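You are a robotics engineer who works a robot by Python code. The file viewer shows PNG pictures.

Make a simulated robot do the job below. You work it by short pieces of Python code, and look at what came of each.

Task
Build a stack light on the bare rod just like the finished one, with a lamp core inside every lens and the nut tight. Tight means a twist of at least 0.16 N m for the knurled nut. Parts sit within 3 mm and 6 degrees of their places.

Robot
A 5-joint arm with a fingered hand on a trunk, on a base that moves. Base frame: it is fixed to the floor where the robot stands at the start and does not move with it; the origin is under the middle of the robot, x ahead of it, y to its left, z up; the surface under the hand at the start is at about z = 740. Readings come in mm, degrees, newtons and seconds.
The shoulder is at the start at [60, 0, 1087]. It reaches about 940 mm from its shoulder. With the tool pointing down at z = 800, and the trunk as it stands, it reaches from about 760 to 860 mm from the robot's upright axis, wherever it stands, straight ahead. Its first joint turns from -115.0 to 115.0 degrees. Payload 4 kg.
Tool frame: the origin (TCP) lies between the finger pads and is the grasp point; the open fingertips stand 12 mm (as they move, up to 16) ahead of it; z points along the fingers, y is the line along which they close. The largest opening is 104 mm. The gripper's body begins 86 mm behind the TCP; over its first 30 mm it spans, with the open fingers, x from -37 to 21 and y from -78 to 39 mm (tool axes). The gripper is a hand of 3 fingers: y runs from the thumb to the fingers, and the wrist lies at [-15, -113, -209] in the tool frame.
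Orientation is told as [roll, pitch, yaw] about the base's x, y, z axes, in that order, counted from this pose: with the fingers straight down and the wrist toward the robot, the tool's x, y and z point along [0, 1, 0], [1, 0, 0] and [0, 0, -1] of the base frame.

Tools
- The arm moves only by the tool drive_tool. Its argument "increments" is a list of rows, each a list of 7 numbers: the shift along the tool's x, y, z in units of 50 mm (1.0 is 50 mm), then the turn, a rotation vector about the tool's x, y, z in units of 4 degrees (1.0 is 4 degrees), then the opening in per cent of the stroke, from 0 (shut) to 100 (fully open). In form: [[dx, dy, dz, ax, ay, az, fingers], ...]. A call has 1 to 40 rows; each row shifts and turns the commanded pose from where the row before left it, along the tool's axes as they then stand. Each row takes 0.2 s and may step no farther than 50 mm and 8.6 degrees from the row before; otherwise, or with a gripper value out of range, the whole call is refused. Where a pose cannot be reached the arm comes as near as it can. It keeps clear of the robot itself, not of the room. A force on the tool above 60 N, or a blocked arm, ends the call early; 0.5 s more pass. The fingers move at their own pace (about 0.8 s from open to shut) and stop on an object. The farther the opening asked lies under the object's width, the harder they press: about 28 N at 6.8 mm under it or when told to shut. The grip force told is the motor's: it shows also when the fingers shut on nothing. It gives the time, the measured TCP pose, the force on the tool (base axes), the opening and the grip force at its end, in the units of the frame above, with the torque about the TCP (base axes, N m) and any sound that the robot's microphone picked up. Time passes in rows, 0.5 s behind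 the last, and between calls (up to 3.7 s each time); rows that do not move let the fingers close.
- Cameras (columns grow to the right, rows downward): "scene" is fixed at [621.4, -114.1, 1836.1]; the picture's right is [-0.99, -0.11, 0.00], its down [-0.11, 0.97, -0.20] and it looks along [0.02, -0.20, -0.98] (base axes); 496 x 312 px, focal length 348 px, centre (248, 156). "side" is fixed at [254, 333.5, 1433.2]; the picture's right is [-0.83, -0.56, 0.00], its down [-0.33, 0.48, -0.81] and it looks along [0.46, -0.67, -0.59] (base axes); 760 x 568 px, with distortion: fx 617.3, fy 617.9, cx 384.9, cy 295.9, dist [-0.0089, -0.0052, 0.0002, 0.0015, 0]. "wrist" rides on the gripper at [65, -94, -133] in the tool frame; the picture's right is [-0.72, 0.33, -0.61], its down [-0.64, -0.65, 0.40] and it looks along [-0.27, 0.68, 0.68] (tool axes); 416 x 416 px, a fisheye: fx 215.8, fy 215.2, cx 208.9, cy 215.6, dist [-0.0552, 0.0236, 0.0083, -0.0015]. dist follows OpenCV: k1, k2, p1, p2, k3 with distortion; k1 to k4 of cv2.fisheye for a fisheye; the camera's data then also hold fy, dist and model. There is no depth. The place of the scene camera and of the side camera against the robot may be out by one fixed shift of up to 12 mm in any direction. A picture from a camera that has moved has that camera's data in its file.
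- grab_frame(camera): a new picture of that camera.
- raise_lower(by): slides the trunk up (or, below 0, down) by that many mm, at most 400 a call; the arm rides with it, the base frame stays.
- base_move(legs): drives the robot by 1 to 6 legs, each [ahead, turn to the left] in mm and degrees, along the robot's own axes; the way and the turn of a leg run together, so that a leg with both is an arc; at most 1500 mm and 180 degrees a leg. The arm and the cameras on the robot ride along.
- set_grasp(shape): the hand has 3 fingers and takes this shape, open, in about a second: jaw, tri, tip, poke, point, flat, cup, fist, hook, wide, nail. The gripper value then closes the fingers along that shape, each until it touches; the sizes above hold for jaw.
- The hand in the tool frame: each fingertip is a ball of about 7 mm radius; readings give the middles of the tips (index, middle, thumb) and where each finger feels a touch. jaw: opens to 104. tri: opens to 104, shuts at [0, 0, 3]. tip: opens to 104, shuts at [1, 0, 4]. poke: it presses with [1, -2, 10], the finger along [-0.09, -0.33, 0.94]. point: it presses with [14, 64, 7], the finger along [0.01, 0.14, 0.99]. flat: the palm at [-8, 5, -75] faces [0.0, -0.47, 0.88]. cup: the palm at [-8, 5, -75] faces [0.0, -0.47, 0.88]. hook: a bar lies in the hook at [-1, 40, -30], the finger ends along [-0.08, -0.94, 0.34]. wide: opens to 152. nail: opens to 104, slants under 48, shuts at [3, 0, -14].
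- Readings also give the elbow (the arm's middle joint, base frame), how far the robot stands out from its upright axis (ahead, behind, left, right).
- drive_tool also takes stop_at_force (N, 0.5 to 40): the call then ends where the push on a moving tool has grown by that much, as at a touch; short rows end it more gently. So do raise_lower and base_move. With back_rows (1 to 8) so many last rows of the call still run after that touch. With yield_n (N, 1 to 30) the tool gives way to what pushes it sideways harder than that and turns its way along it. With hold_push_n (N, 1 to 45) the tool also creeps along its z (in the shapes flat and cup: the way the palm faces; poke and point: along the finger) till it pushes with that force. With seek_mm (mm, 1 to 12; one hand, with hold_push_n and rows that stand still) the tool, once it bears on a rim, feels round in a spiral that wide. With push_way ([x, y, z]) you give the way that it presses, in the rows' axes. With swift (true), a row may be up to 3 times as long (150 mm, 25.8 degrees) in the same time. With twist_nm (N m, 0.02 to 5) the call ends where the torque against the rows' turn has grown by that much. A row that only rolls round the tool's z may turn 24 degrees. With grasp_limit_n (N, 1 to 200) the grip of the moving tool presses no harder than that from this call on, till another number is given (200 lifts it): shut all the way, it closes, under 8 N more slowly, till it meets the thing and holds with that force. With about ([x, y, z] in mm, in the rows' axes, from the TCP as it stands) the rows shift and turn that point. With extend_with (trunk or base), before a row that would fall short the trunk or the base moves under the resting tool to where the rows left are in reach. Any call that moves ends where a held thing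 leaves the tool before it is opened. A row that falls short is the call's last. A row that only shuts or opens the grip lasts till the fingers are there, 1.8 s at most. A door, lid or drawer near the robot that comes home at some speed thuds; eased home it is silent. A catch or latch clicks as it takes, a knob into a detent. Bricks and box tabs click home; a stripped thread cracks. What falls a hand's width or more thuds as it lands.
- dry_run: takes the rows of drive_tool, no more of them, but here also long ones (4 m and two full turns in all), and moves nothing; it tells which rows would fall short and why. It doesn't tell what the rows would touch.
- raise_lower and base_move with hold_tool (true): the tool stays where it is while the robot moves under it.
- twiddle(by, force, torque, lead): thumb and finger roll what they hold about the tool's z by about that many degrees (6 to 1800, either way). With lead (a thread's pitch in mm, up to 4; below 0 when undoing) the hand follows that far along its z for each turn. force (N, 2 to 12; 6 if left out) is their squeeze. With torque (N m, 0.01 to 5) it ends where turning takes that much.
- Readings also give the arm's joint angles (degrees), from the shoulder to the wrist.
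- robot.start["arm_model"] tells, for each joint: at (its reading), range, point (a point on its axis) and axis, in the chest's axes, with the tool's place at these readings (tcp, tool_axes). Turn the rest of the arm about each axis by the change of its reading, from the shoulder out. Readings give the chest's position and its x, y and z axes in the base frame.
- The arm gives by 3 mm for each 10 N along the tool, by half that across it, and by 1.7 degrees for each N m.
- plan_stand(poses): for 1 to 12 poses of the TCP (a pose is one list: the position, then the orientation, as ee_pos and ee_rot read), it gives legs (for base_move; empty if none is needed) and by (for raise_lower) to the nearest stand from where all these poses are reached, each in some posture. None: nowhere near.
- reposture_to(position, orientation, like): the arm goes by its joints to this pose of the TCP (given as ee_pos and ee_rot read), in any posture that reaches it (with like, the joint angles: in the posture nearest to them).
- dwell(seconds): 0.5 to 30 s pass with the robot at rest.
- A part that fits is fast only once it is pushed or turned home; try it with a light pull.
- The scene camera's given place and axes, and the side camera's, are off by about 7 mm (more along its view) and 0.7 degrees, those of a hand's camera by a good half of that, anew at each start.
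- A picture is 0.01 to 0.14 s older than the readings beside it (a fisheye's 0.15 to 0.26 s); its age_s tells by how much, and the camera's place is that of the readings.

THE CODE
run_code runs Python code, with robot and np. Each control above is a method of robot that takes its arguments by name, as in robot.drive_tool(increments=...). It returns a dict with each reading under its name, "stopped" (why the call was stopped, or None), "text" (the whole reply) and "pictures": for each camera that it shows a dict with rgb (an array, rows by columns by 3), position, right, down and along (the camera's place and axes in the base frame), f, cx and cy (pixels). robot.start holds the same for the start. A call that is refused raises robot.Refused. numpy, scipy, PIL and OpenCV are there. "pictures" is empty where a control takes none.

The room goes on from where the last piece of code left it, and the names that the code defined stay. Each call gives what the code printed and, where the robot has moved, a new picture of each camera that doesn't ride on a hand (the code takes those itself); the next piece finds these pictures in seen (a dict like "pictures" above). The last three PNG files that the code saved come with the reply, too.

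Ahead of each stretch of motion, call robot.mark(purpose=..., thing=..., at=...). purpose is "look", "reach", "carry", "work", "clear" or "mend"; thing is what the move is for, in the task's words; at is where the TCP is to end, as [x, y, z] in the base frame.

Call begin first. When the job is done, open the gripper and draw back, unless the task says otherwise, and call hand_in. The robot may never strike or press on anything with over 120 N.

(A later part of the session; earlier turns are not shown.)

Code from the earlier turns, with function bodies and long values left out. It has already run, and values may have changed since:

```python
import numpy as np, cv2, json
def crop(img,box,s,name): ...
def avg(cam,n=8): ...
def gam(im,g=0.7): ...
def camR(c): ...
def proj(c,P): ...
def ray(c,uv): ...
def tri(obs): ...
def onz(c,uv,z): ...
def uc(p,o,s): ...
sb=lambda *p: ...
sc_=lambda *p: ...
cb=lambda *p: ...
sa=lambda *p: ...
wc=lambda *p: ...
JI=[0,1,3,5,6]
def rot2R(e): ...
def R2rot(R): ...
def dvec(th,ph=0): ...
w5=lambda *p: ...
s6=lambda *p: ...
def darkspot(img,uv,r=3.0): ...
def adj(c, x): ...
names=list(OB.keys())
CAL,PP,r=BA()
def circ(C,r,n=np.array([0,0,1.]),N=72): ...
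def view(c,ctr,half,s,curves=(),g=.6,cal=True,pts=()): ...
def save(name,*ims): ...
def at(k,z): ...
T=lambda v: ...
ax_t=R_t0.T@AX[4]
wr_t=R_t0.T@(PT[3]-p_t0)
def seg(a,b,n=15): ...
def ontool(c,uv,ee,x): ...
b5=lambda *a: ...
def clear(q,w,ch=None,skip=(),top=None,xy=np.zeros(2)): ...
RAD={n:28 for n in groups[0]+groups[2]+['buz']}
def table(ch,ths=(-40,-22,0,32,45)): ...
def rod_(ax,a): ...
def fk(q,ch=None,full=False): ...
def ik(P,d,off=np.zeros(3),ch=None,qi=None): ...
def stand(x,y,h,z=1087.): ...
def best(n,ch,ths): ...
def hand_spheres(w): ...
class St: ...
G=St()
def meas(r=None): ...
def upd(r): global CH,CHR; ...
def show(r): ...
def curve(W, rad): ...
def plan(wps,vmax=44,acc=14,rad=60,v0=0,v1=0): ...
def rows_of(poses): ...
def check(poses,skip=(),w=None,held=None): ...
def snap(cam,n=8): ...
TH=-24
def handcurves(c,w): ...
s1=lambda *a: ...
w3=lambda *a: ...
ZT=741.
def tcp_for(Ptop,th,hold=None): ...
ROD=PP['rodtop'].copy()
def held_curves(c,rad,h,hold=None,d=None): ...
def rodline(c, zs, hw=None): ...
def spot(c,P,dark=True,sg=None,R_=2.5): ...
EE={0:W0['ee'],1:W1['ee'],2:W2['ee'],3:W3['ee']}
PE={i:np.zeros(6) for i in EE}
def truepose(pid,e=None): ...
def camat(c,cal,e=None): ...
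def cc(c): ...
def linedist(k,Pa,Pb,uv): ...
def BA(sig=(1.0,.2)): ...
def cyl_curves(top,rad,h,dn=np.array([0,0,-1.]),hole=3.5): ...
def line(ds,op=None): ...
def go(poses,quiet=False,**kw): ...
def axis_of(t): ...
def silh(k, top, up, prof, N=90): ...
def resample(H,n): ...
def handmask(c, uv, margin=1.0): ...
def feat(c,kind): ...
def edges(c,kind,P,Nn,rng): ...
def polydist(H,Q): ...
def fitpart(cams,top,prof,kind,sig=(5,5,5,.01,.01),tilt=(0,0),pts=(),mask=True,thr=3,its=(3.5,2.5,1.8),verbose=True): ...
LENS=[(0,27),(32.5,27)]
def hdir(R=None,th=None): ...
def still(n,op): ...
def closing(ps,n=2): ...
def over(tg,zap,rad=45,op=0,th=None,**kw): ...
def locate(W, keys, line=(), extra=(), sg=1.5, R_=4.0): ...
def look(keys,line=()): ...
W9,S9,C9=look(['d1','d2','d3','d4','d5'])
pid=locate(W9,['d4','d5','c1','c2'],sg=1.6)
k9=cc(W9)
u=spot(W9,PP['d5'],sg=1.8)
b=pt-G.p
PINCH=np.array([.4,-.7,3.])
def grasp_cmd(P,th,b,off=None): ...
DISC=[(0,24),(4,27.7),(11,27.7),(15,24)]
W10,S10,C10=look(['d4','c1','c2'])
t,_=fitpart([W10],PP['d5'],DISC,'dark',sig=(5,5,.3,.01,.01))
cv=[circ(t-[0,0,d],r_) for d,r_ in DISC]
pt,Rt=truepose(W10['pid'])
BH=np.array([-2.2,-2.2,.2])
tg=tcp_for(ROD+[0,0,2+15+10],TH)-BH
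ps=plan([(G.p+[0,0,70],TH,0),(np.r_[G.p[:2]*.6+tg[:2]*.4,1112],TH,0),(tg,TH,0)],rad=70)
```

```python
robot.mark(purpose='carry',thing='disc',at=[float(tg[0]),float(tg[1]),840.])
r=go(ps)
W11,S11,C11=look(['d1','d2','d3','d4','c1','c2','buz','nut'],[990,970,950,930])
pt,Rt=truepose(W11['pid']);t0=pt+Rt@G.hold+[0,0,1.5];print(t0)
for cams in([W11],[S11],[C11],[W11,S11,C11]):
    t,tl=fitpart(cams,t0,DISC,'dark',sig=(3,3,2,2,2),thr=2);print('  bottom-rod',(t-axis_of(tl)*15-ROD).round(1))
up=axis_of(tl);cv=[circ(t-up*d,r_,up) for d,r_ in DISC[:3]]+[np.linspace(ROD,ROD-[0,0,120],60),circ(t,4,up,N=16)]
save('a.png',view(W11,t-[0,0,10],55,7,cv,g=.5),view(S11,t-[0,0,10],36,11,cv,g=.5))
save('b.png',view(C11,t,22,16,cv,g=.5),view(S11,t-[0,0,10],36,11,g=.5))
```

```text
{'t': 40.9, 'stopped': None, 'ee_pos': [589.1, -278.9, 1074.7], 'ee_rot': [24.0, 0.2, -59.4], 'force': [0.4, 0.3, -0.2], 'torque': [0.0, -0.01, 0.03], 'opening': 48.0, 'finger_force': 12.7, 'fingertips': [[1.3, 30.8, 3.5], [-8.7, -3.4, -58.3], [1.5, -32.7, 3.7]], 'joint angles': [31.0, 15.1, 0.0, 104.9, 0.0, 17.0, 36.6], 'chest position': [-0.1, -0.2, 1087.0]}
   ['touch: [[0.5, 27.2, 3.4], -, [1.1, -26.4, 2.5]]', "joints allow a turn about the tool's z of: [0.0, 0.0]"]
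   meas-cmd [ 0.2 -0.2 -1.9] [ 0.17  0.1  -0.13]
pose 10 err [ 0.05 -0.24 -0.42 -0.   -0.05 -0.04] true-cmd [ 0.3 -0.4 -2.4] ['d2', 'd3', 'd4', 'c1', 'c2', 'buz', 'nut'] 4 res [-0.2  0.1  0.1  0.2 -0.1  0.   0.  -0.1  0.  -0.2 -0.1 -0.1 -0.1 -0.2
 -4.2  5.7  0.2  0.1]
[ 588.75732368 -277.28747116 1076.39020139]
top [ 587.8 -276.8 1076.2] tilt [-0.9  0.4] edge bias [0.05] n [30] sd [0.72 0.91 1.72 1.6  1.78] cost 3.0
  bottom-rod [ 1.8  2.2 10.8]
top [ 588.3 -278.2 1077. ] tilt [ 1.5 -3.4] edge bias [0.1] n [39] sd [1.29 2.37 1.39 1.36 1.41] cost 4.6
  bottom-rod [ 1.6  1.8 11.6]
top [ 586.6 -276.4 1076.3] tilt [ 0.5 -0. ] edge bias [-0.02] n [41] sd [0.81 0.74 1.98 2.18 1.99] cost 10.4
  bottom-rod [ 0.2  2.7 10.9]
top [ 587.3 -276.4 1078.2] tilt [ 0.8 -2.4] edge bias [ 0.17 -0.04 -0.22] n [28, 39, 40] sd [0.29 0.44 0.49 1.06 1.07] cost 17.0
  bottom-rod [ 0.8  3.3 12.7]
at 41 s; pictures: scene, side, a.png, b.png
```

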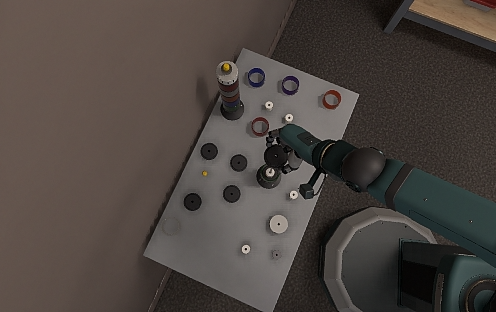

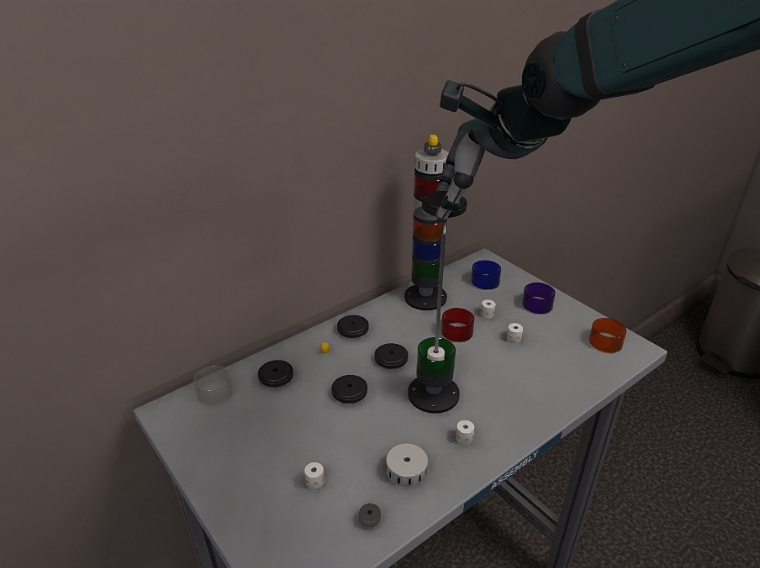

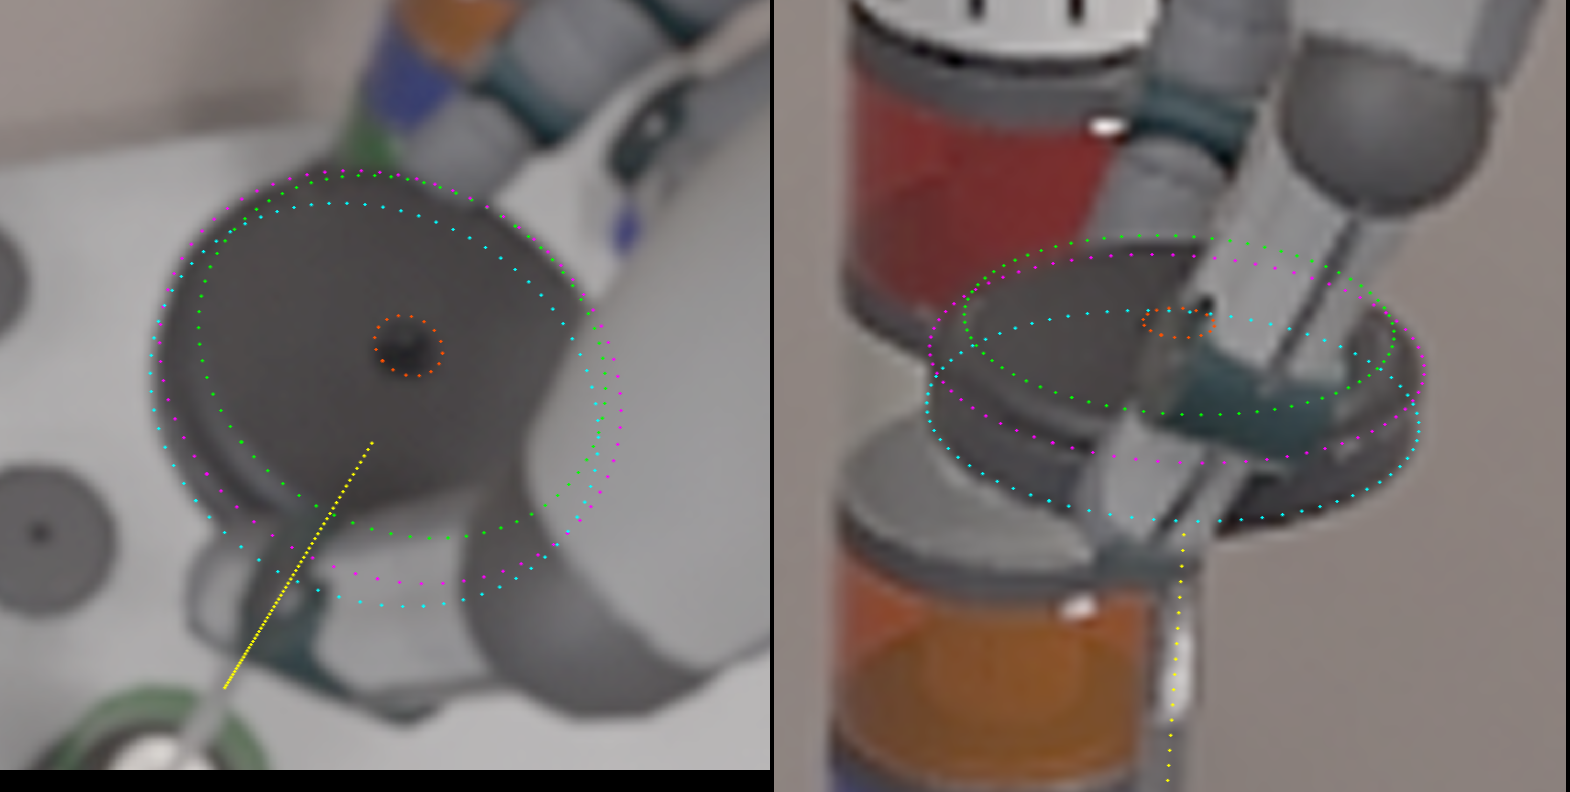

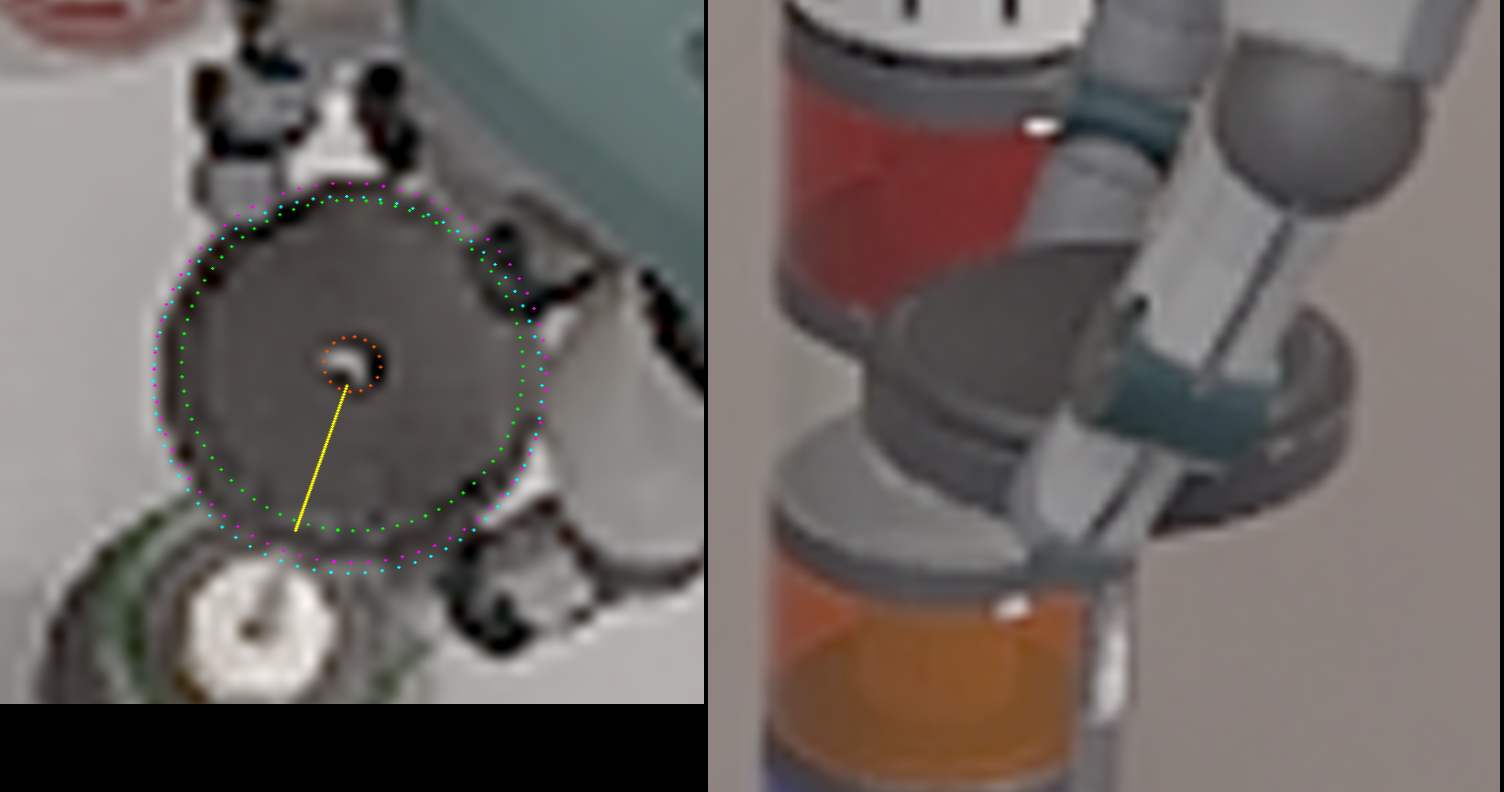

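```python
r=go(line([(-1.0,-2.4,-3)]+[(-1.0,-2.4,-z) for z in(6,9,12,15,19,24,30)]),stop_at_force=3)
W12=snap('wrist');S12=snap('side')
save('a.png',view(W12,ROD,55,7,g=.5),view(S12,ROD,36,11,g=.5))
```

```text
{'t': 42.9, 'stopped': None, 'ee_pos': [587.4, -282.9, 1044.6], 'ee_rot': [23.8, 0.1, -59.5], 'force': [-0.4, 0.2, 0.3], 'torque': [0.02, 0.03, 0.03], 'opening': 48.0, 'finger_force': 12.6, 'fingertips': [[1.3, 30.8, 3.5], [-8.7, -3.4, -58.3], [2.4, -32.2, 3.0]], 'joint angles': [31.3, 17.4, 0.0, 107.0, 0.0, 12.6, 36.4], 'chest position': [-0.1, -0.2, 1087.0]}
   ['touch: [[1.0, 27.0, 4.2], -, [1.9, -26.8, 3.4]]', "joints allow a turn about the tool's z of: [0.0, 0.0]"]
   meas-cmd [-0.5 -1.8 -2. ] [-0.02  0.22  0.04]
at 43 s; pictures: scene, side, a.png
```

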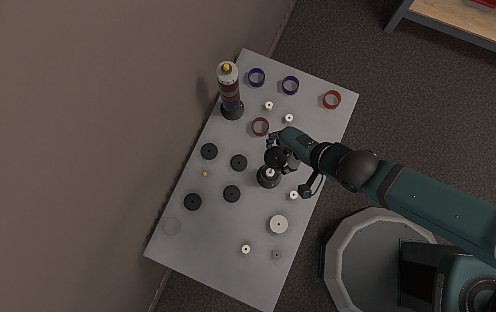

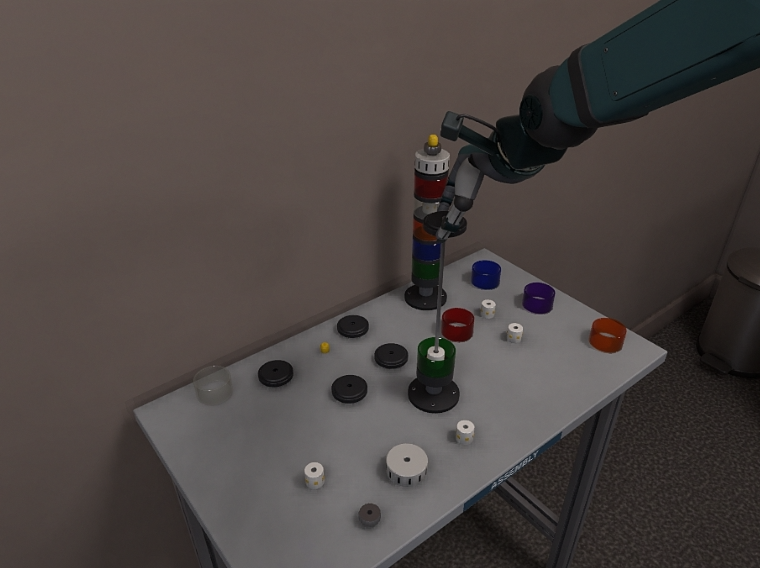

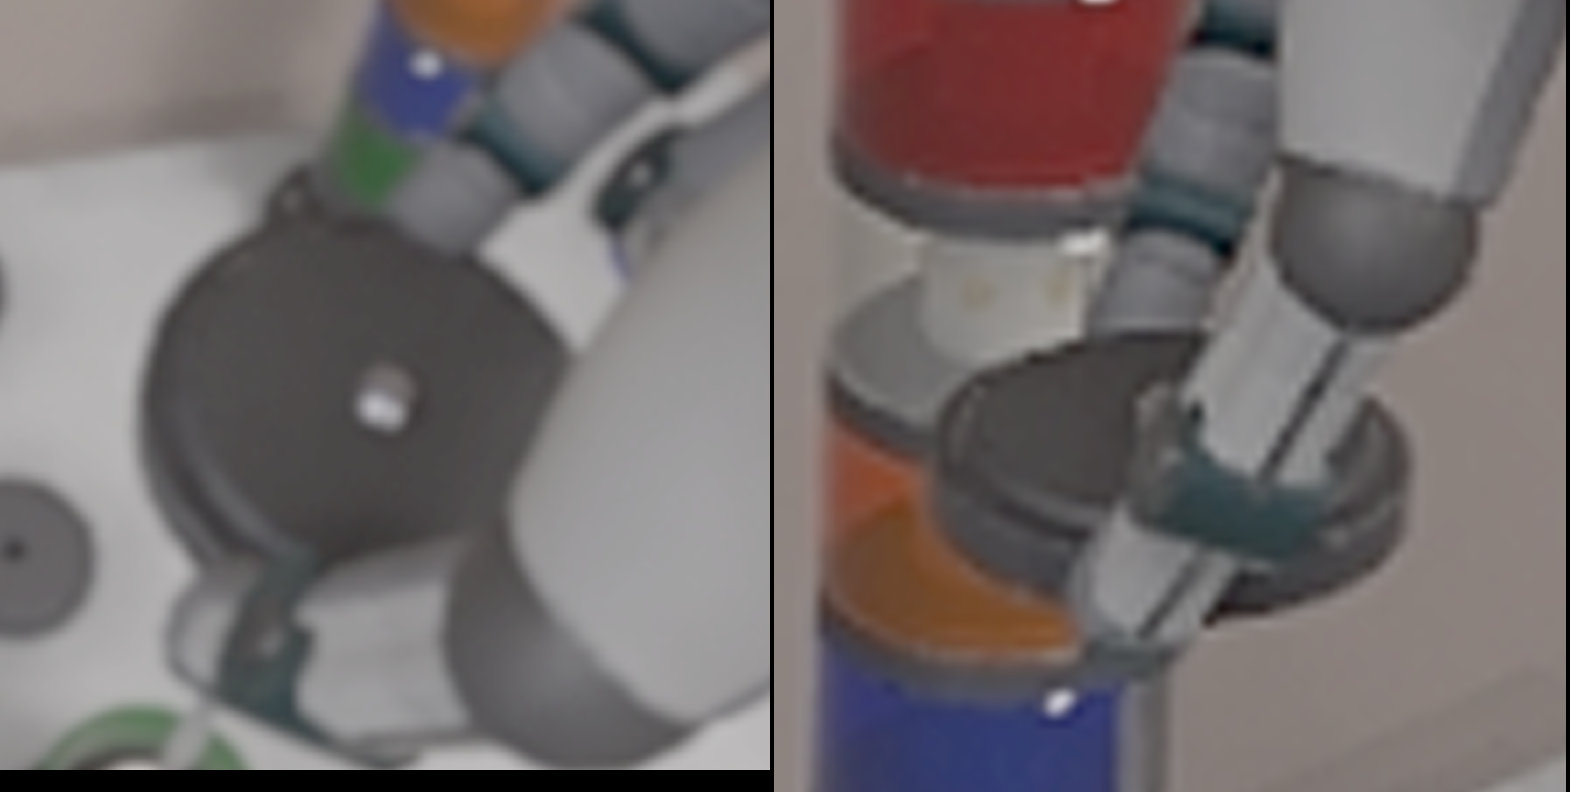

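```python
r=go(plan([(np.r_[G.p[:2],851],TH,0)],vmax=34,acc=11))
r=go(line([(0,0,-z) for z in(3,5.5,7.5,9,10.5,12,13.5)]),stop_at_force=4)
W13=snap('wrist');S13=snap('side')
save('a.png',view(W13,at('rodbase',835),55,7,g=.5),view(S13,at('rodbase',825),36,11,g=.5))
```

```text
{'t': 45.0, 'stopped': None, 'ee_pos': [587.1, -281.4, 848.9], 'ee_rot': [23.8, 0.1, -59.5], 'force': [2.8, 1.4, -0.2], 'torque': [0.02, 0.01, 0.01], 'opening': 47.3, 'finger_force': 11.7, 'fingertips': [[-0.2, 31.6, 4.2], [-8.7, -3.4, -58.3], [1.3, -31.9, 2.8]], 'joint angles': [31.3, 39.4, 0.0, 111.4, 0.0, -13.8, 36.4], 'chest position': [0.1, -0.1, 1087.0]}
   ['touch: [[0.0, 27.2, 3.9], -, [1.1, -27.4, 2.8]]', "joints allow a turn about the tool's z of: [0.0, 0.0]"]
   meas-cmd [-0.8 -0.3 -2.1] [-0.02  0.22  0.04]
{'t': 46.8, 'stopped': "stopped in row 7: the force on the tool changed by as much as was asked; the commanded pose now lies on the row's line, as far along as the tool got", 'ee_pos': [587.8, -281.1, 841.5], 'ee_rot': [23.9, 0.0, -59.5], 'force': [0.5, 1.3, 2.8], 'torque': [0.02, -0.01, 0.02], 'opening': 47.0, 'finger_force': 12.3, 'fingertips': [[-0.2, 30.3, 4.6], [-8.7, -3.4, -58.3], [1.3, -31.9, 2.8]], 'joint angles': [31.3, 40.6, 0.0, 111.1, 0.0, -14.8, 36.4], 'chest position': [-0.2, 0.0, 1087.0]}
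   ['touch: [[-0.1, 27.5, 3.3], -, [1.5, -26.3, 2.6]]', "joints allow a turn about the tool's z of: [0.0, 0.0]", "stopped in row 7: the force on the tool changed by as much as was asked; the commanded pose now lies on the row's line, as far along as the tool got"]
   meas-cmd [-0.8 -0.3 -2.1] [-0.05  0.09 -0.  ]
at 47 s; pictures: scene, side, a.png
```

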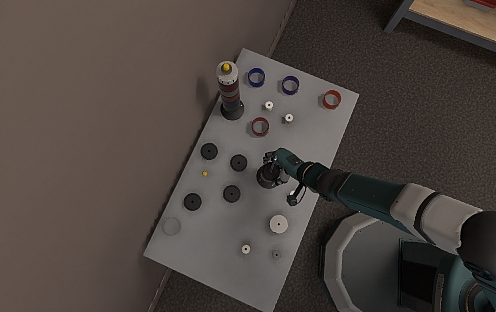

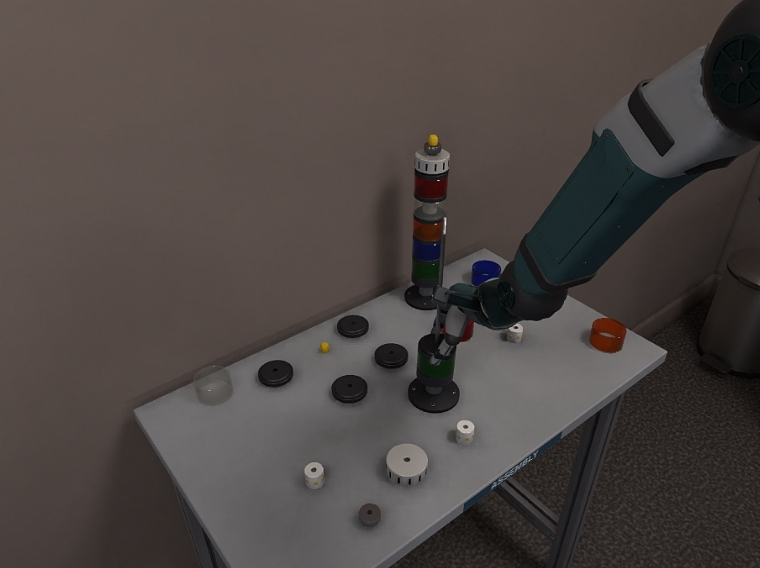

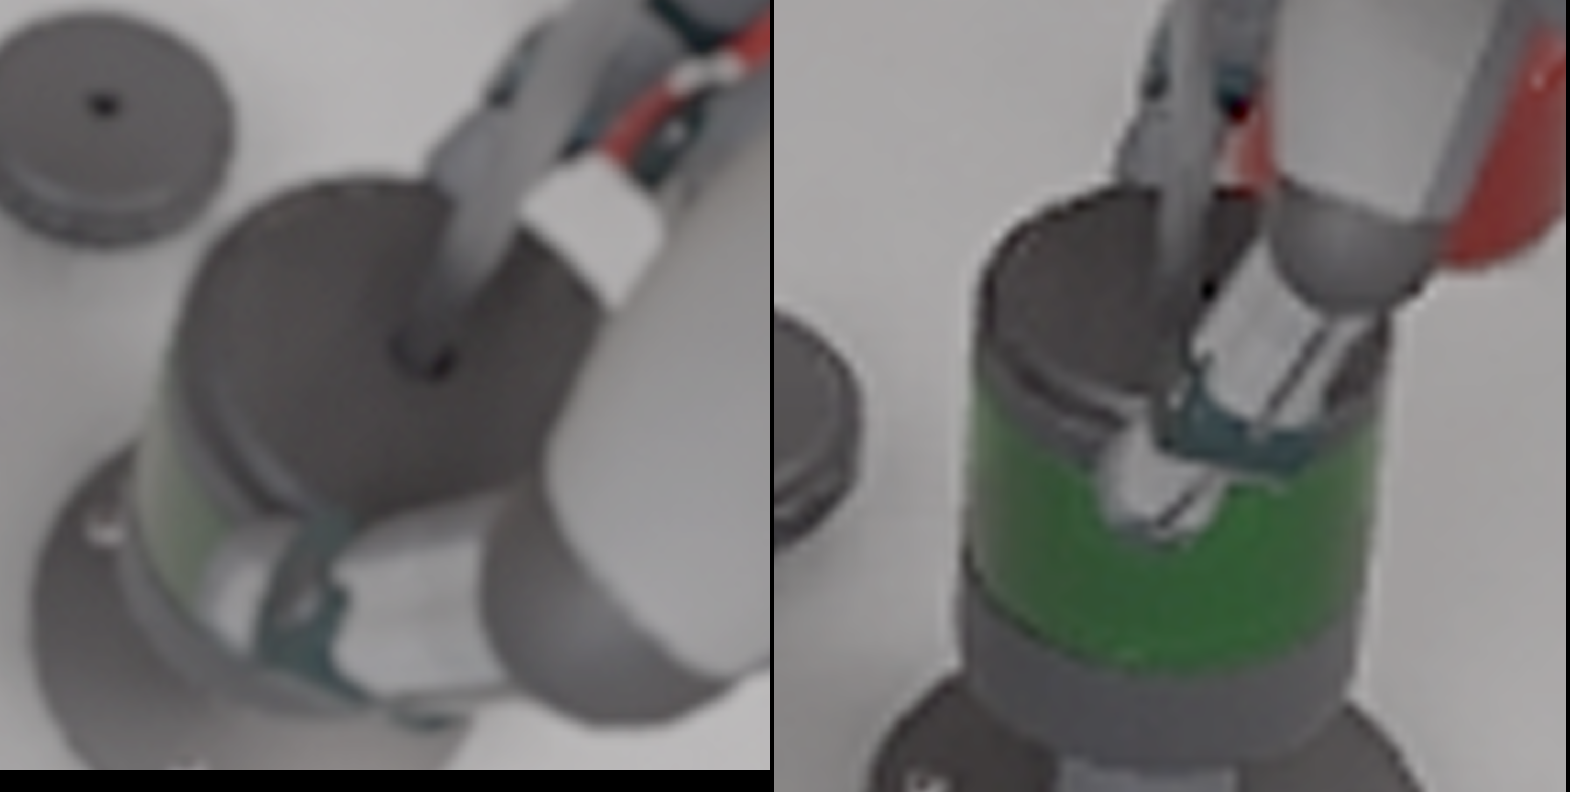

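```python
def hand_spheres(w):
    y=w/2+7;S=[];bend=8*(59-y)/52
    def cap(a,b,ra,rb,n=5):
        for t in np.linspace(0,1,n): S.append(np.r_[np.array(a)*(1-t)+np.array(b)*t,ra*(1-t)+rb*t])
    pip=(6,(26+y)/2+bend,-35)
    cap((12,26,-77),pip,11,11);cap(pip,(1,y,3),11,7.5)
    cap((-15,26,-77),(-12,12,-36),11,11);cap((-12,12,-36),(-9,-4,-50),10,8,3)
    mcp=(2,-(16+y*.42)-bend*.7,-51)
    cap((3,-16,-93),mcp,15,12);cap(mcp,(0,-y,3),11,8)
    for x in(-16,2):
        cap((x,20,-90),(x*.8-3,-45,-120),19,23)
    cap(wr_t+ax_t*95,wr_t,33,41,6)
    S.append(np.r_[69,-102,-141,18]);cap((65,-100,-140),(15,-80,-160),11,11)
    return np.array(S)
S13['pid']=None
def armcurves(c,w):
    out=handcurves(c,w)[0];p_,R_,pts=fk(np.array(c['r']['joint angles'])[JI],None,True)
    return [out,np.vstack([circ(C,r_,ray(cc(c),proj(cc(c),C)[0]),N=40) for C,r_ in zip(np.linspace(pts[3],pts[2],10),np.linspace(42,55,10))])]
save('a.png',view(S13,(590,215),(170,170),3,armcurves(S13,47)),view(S11,(560,115),(140,115),3,armcurves(S11,47)))
save('b.png',view(C11,(340,195),(90,80),5,armcurves(C11,47)),view(C10,(290,240),(90,70),4,armcurves(C10,47)))
```

```text
at 47 s; pictures: a.png, b.png
```

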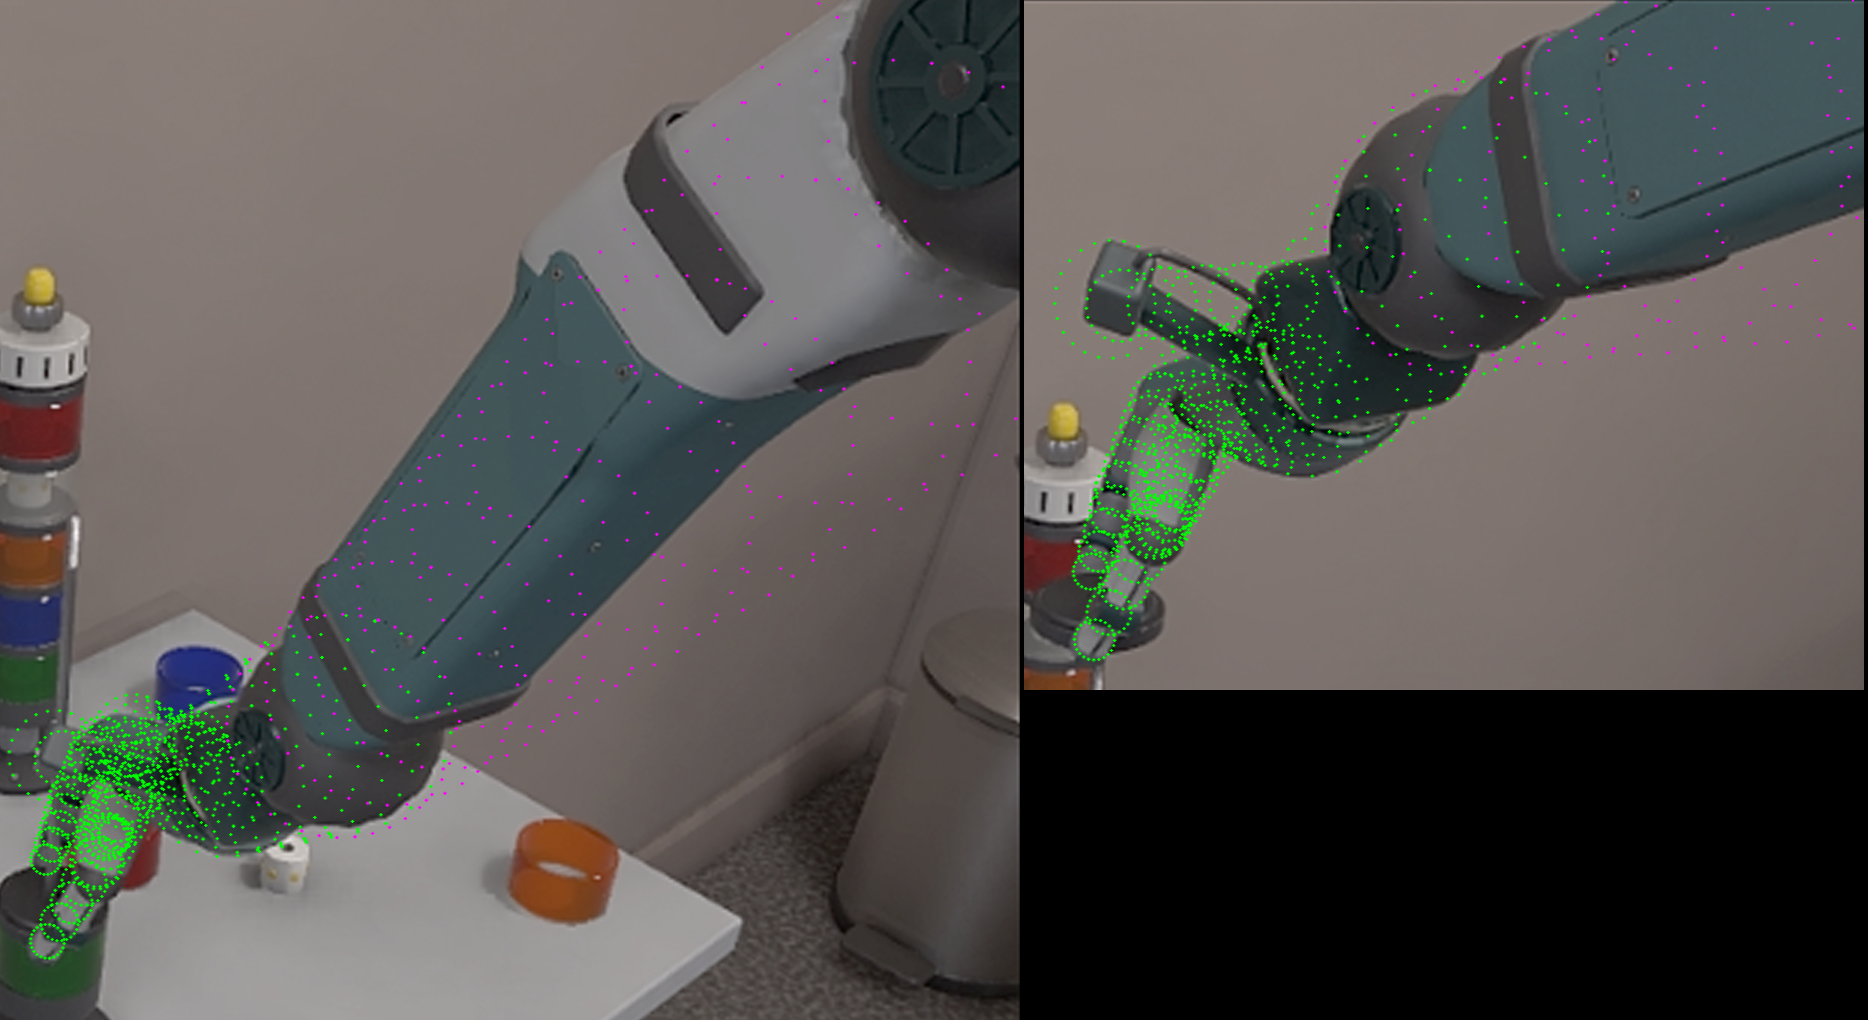

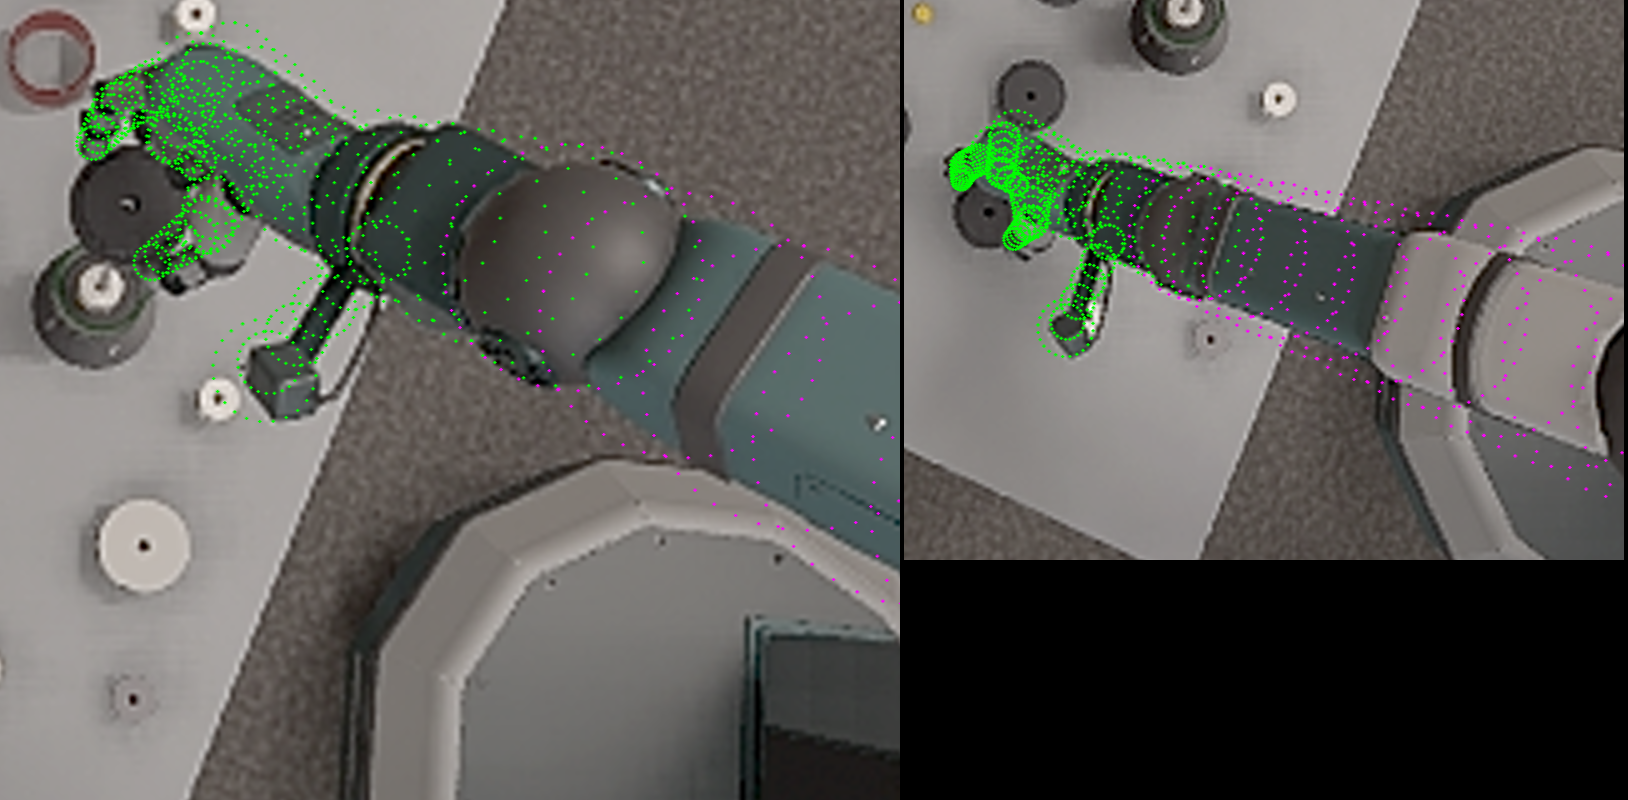

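```python
ORDER=['c3','green','d5','c5','blue','d2','c4','orange','d1','c2','clear','d4','c1','red','d3','buz','nut','cap']
def best(n,ch,ths):
    i=ORDER.index(n);top=[804+40*(i//3),820+40*(i//3),833+40*(i//3)][i%3] if i<15 else 1030
    z=ZT+(11 if n[0]=='d' or n in('cap','nut') else 22);out=[]
    for th in ths:
        p_,R_,q,e=ik(at(n,z),dvec(th),ch=ch)
        if e>.5 or q[2]<25 or q[2]>142: out.append((-99,'x',th));continue
        o=clear(q,2*RAD[n]+12,ch,skip=ORDER[:i+1],top=top);o['parts']+=8;m=min(o,key=o.get);out.append((o[m],m,th))
    a=max(o for o in out if o[2]<0);b=max(o for o in out if o[2]>0)
    return f'{n}:{a[0]:.0f}{a[1][0]}({a[2]})/{b[0]:.0f}{b[1][0]}({b[2]})'
for x,y,h,z in[(0,0,0,1087),(110,110,-10,1087),(120,160,-10,1087),(120,160,-45,1087),(130,220,-45,1087),(150,280,-45,1087)]:
    ch=stand(x,y,h,z)
    print(x,y,h,'edge',round(466-(x*.953-y*.303)),' '.join(best(n,ch,(-50,-38,-24,32,45,58)) for n in ORDER[3:]))
```

```text
0 0 0 edge 466 c5:29p(-24)/30p(32) blue:48p(-38)/20f(45) d2:-37s(-24)/-19s(58) c4:55p(-38)/33p(32) orange:118p(-50)/76p(58) d1:-35r(-24)/-5r(32) c2:43s(-50)/43s(32) clear:19w(-50)/31w(45) d4:42w(-38)/46w(32) c1:59p(-24)/56p(32) red:18s(-50)/14s(45) d3:10s(-24)/51s(32) buz:52p(-24)/56p(32) nut:155s(-50)/196s(32) cap:-14s(-24)/35s(58)
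110 110 -10 edge 394 c5:27p(-24)/34s(32) blue:25p(-50)/8f(58) d2:-37s(-50)/2s(58) c4:58p(-38)/33p(32) orange:118p(-24)/75p(58) d1:-3r(-24)/16p(58) c2:48p(-50)/38s(32) clear:23w(-50)/28w(58) d4:47w(-38)/42w(32) c1:62p(-24)/55p(32) red:17s(-24)/-16s(45) d3:27s(-24)/58s(32) buz:43p(-24)/65p(32) nut:-99x(-24)/-99x(58) cap:20s(-50)/54w(58)
120 160 -10 edge 400 c5:26p(-24)/29s(32) blue:-99x(-24)/-99x(58) d2:-32s(-50)/6p(58) c4:57p(-38)/34p(32) orange:119p(-24)/75p(58) d1:5s(-24)/14w(45) c2:48p(-38)/37p(45) clear:25w(-50)/26w(58) d4:49w(-38)/40w(32) c1:64p(-24)/55p(32) red:16s(-24)/-23s(32) d3:28s(-24)/60s(32) buz:40p(-24)/68p(32) nut:165s(-24)/206s(32) cap:31s(-50)/53w(58)
120 160 -45 edge 400 c5:27p(-24)/33s(32) blue:-99x(-24)/-99x(58) d2:-36s(-50)/4s(58) c4:58p(-38)/33p(32) orange:118p(-24)/75p(58) d1:1r(-24)/15w(45) c2:48p(-50)/38s(32) clear:24w(-50)/28w(58) d4:47w(-38)/41w(32) c1:63p(-24)/55p(32) red:17s(-24)/-17s(45) d3:27s(-24)/59s(32) buz:42p(-24)/66p(32) nut:160s(-24)/204s(32) cap:23s(-50)/54w(58)
130 220 -45 edge 409 c5:26p(-24)/27s(32) blue:-99x(-24)/-99x(58) d2:-30s(-50)/5p(58) c4:57p(-38)/34p(32) orange:119p(-24)/75p(58) d1:7s(-24)/14w(45) c2:48p(-38)/38p(45) clear:26w(-50)/25w(58) d4:50w(-38)/40w(32) c1:65p(-24)/55p(32) red:14s(-24)/-25s(32) d3:28s(-24)/61s(32) buz:40p(-24)/69p(32) nut:174s(-50)/205s(32) cap:35s(-50)/53w(58)
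150 280 -45 edge 408 c5:23p(-50)/10p(58) blue:-99x(-24)/-99x(58) d2:-27s(-50)/12s(45) c4:56p(-24)/34s(32) orange:120p(-24)/74p(58) d1:-1s(-50)/13w(45) c2:48p(-38)/37s(45) clear:29w(-50)/23w(58) d4:52w(-38)/41w(45) c1:68p(-24)/55p(32) red:10s(-38)/-35s(32) d3:29s(-24)/63s(32) buz:39p(-50)/66p(32) nut:178s(-50)/204s(45) cap:47s(-50)/52w(58)
at 47 s; pictures: none, as the robot has not moved
```

```python
nrm=np.array([.953,-.303]);tng=np.array([.303,.953])
for s_,h in[(-650,30),(-520,20),(-420,10),(300,-45),(380,-50),(460,-55),(540,-60)]:
    x,y=nrm*(466-385)+tng*s_;ch=stand(x,y,h,1087)
    print(round(x),round(y),h,' '.join(best(n,ch,(-50,-38,-30,-22,0.1,25,32,40,50)) for n in ORDER[4:]))
```

```text
-120 -644 30 blue:47p(-38)/50f(25) d2:12s(-50)/-2s(25) c4:52p(-22)/50p(40) orange:80p(-50)/106p(50) d1:-99x(-22)/-99x(50) c2:23s(-50)/48p(50) clear:-99x(-22)/-99x(50) d4:-99x(-22)/-99x(50) c1:-99x(-22)/-99x(50) red:37f(-22)/70s(25) d3:-99x(-22)/-99x(50) buz:53s(-22)/61p(0.1) nut:111s(-50)/161s(50) cap:-99x(-22)/-99x(50)
-80 -520 20 blue:49w(-30)/47f(32) d2:5s(-50)/-8r(0.1) c4:56p(-22)/48p(50) orange:88p(-50)/97p(50) d1:12w(-50)/14s(40) c2:25s(-50)/47p(50) clear:-99x(-22)/-99x(50) d4:-99x(-22)/-99x(50) c1:56p(-22)/68p(25) red:37f(-50)/67f(25) d3:-40s(-50)/-19s(50) buz:54s(-22)/65p(0.1) nut:121s(-22)/171s(50) cap:2s(-50)/-44s(50)
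-50 -425 10 blue:51w(-30)/46w(0.1) d2:3r(-50)/-8r(0.1) c4:57p(-22)/47p(50) orange:88p(-30)/86p(40) d1:13w(-50)/15w(0.1) c2:29s(-50)/46p(50) clear:-99x(-22)/-99x(50) d4:-50s(-38)/-18s(50) c1:56p(-30)/66p(25) red:39f(-50)/61f(25) d3:-40s(-50)/-7s(50) buz:53s(-22)/69p(0.1) nut:130s(-22)/180s(50) cap:-17s(-50)/-35s(0.1)
168 261 -45 blue:-99x(-22)/-99x(50) d2:-27s(-50)/15s(50) c4:58p(-30)/36s(0.1) orange:120p(-22)/97p(0.1) d1:17s(-22)/13w(50) c2:48p(-30)/37s(40) clear:28w(-50)/22w(50) d4:52w(-38)/40w(40) c1:68p(-22)/60p(0.1) red:9s(-38)/-12s(0.1) d3:32s(-22)/64p(25) buz:39p(-50)/67p(25) nut:178s(-50)/205s(50) cap:47s(-50)/52w(50)
192 338 -50 blue:-99x(-22)/-99x(50) d2:-27s(-38)/24s(50) c4:56p(-30)/29p(40) orange:104p(-50)/-99x(50) d1:14s(-50)/12w(50) c2:49p(-22)/36p(50) clear:32w(-50)/20w(50) d4:53p(-38)/40w(50) c1:71p(-22)/63p(0.1) red:-2s(-38)/-44s(50) d3:31s(-22)/64p(32) buz:40p(-50)/63p(25) nut:181s(-50)/202s(50) cap:59s(-50)/51w(50)
217 414 -55 blue:-99x(-22)/-99x(50) d2:-23s(-22)/28s(50) c4:-99x(-22)/-99x(50) orange:-99x(-22)/-99x(50) d1:-99x(-22)/-99x(50) c2:48p(-22)/36s(50) clear:35w(-50)/18w(50) d4:54p(-30)/38w(50) c1:70p(-22)/65p(0.1) red:-99x(-22)/-99x(50) d3:31s(-22)/64p(40) buz:41p(-38)/60p(25) nut:182s(-50)/198s(50) cap:65w(-50)/48w(50)
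241 490 -60 blue:-99x(-22)/-99x(50) d2:-26s(-50)/-99x(50) c4:-99x(-22)/-99x(50) orange:-99x(-22)/-99x(50) d1:-99x(-22)/-99x(50) c2:48p(-22)/35s(50) clear:38p(-50)/16w(50) d4:54w(-22)/37w(50) c1:68p(-22)/68p(0.1) red:-99x(-22)/-99x(50) d3:31s(-22)/66p(0.1) buz:42p(-38)/57p(25) nut:183s(-50)/195s(50) cap:-99x(-22)/-99x(50)
at 47 s; pictures: none, as the robot has not moved
```

```python
G.top=844;TH=-28
def reach_plan(P,th,op_rel,op_end,via=(),out=60,up=28,rad=55,n_open=2):
    G.op=op_rel
    return still(n_open,op_rel)+plan([(G.p-hdir()*out+[0,0,up],G.th,op_rel)]+[(v[0],v[1] if len(v)>1 else th,v[2] if len(v)>2 else op_end) for v in via]+[(P,th,op_end)],rad=rad)
def prof(ps,keys=('rod','stack','fin','parts','wall'),skip=(),w=None):
    for x in ps:
        c=clear(x[3],w or x[2]*1.04,skip=set(skip)|G.gone,top=G.top);print(x[0].round(),round(x[4]),round(x[2]),{k:round(c[k]) for k in keys if k in c and c[k]<45})
BT=np.array([-1.5,-.7,-1.5])
pre=at('c5',ZT+62)-BT
ps=reach_plan(pre,TH,74,46,via=[([555,-420,870],TH,60),(pre+[-8,12,35],)])
prof(ps)
```

```text
[ 589. -281.  844.] -24 74 {'rod': 16, 'stack': 6}
[ 589. -281.  844.] -24 74 {'rod': 16, 'stack': 6}
[ 583. -284.  846.] -24 74 {'rod': 20, 'stack': 7}
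[ 568. -294.  855.] -24 74 {'rod': 35, 'stack': 12}
[ 549. -320.  866.] -25 72 {'rod': 43, 'stack': 25}
[ 545. -360.  871.] -26 68 {'stack': 39}
[ 554. -401.  869.] -27 62 {}
[ 569. -439.  861.] -28 56 {}
[ 589. -474.  847.] -28 50 {}
[ 604. -497.  827.] -28 47 {}
[ 610. -507.  811.] -28 46 {'parts': 33}
[ 611. -509.  804.] -28 46 {'parts': 29}
at 47 s; pictures: none, as the robot has not moved
```

```python
robot.mark(purpose='reach',thing='lamp core',at=list(at('c5',ZT+20)))
r=go(ps)
W14=snap('wrist');S14=snap('side');C14=snap('scene')
CORE=[(0,12),(24,12)]
k=cc(W14);u=spot(W14,PP['c5'],sg=1.8,R_=5);print(u,proj(k,PP['c5']))
H=onz(k,u,765.3);print(H,PP['c5'],H-meas()[0])
tb,_=fitpart([W14],L_blue,LENS,'chroma',sig=(5,5,1.5,.01,.01),mask=False);print(L_blue)
save('a.png',view(W14,(208,208),208,2,g=.6,pts=[PP[k] for k in names]),view(W14,H,30,12,cyl_curves(H,12,24)[:3],g=.7))
save('b.png',view(S14,at('rodbase',820),40,9,g=.6))
```

```text
{'t': 50.3, 'stopped': None, 'ee_pos': [607.9, -509.7, 801.8], 'ee_rot': [27.6, 0.1, -77.2], 'force': [-0.2, 0.0, -0.2], 'torque': [0.01, -0.01, -0.01], 'opening': 45.5, 'finger_force': 0.1, 'fingertips': [[-0.2, 29.3, 3.9], [-9.3, -4.0, -47.2], [-0.1, -31.6, 2.3]], 'joint angles': [45.5, 63.0, 0.0, 72.7, 0.0, -0.5, 41.1], 'chest position': [-0.2, -0.3, 1087.0]}
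   ["joints allow a turn about the tool's z of: [0.0, 0.0]"]
   meas-cmd [-3.5 -0.5 -2.7] [0.01 0.41 0.08]
[197.9685669  272.02524534] [[199.0185669  272.07524534]]
[ 610.63166609 -509.13764234  765.3       ] [ 609.86407218 -509.90886712  764.95181444] [  2.73166609   0.56235766 -36.5       ]
top [ 663.6 -604.7  770.5] tilt [ 0. -0.] edge bias [-0.57] n [74] sd [0.61 1.42 1.46 0.01 0.01] cost 14.6
[ 662.34711949 -605.50917102  770.70621469]
at 50 s; pictures: scene, side, a.png, b.png
```

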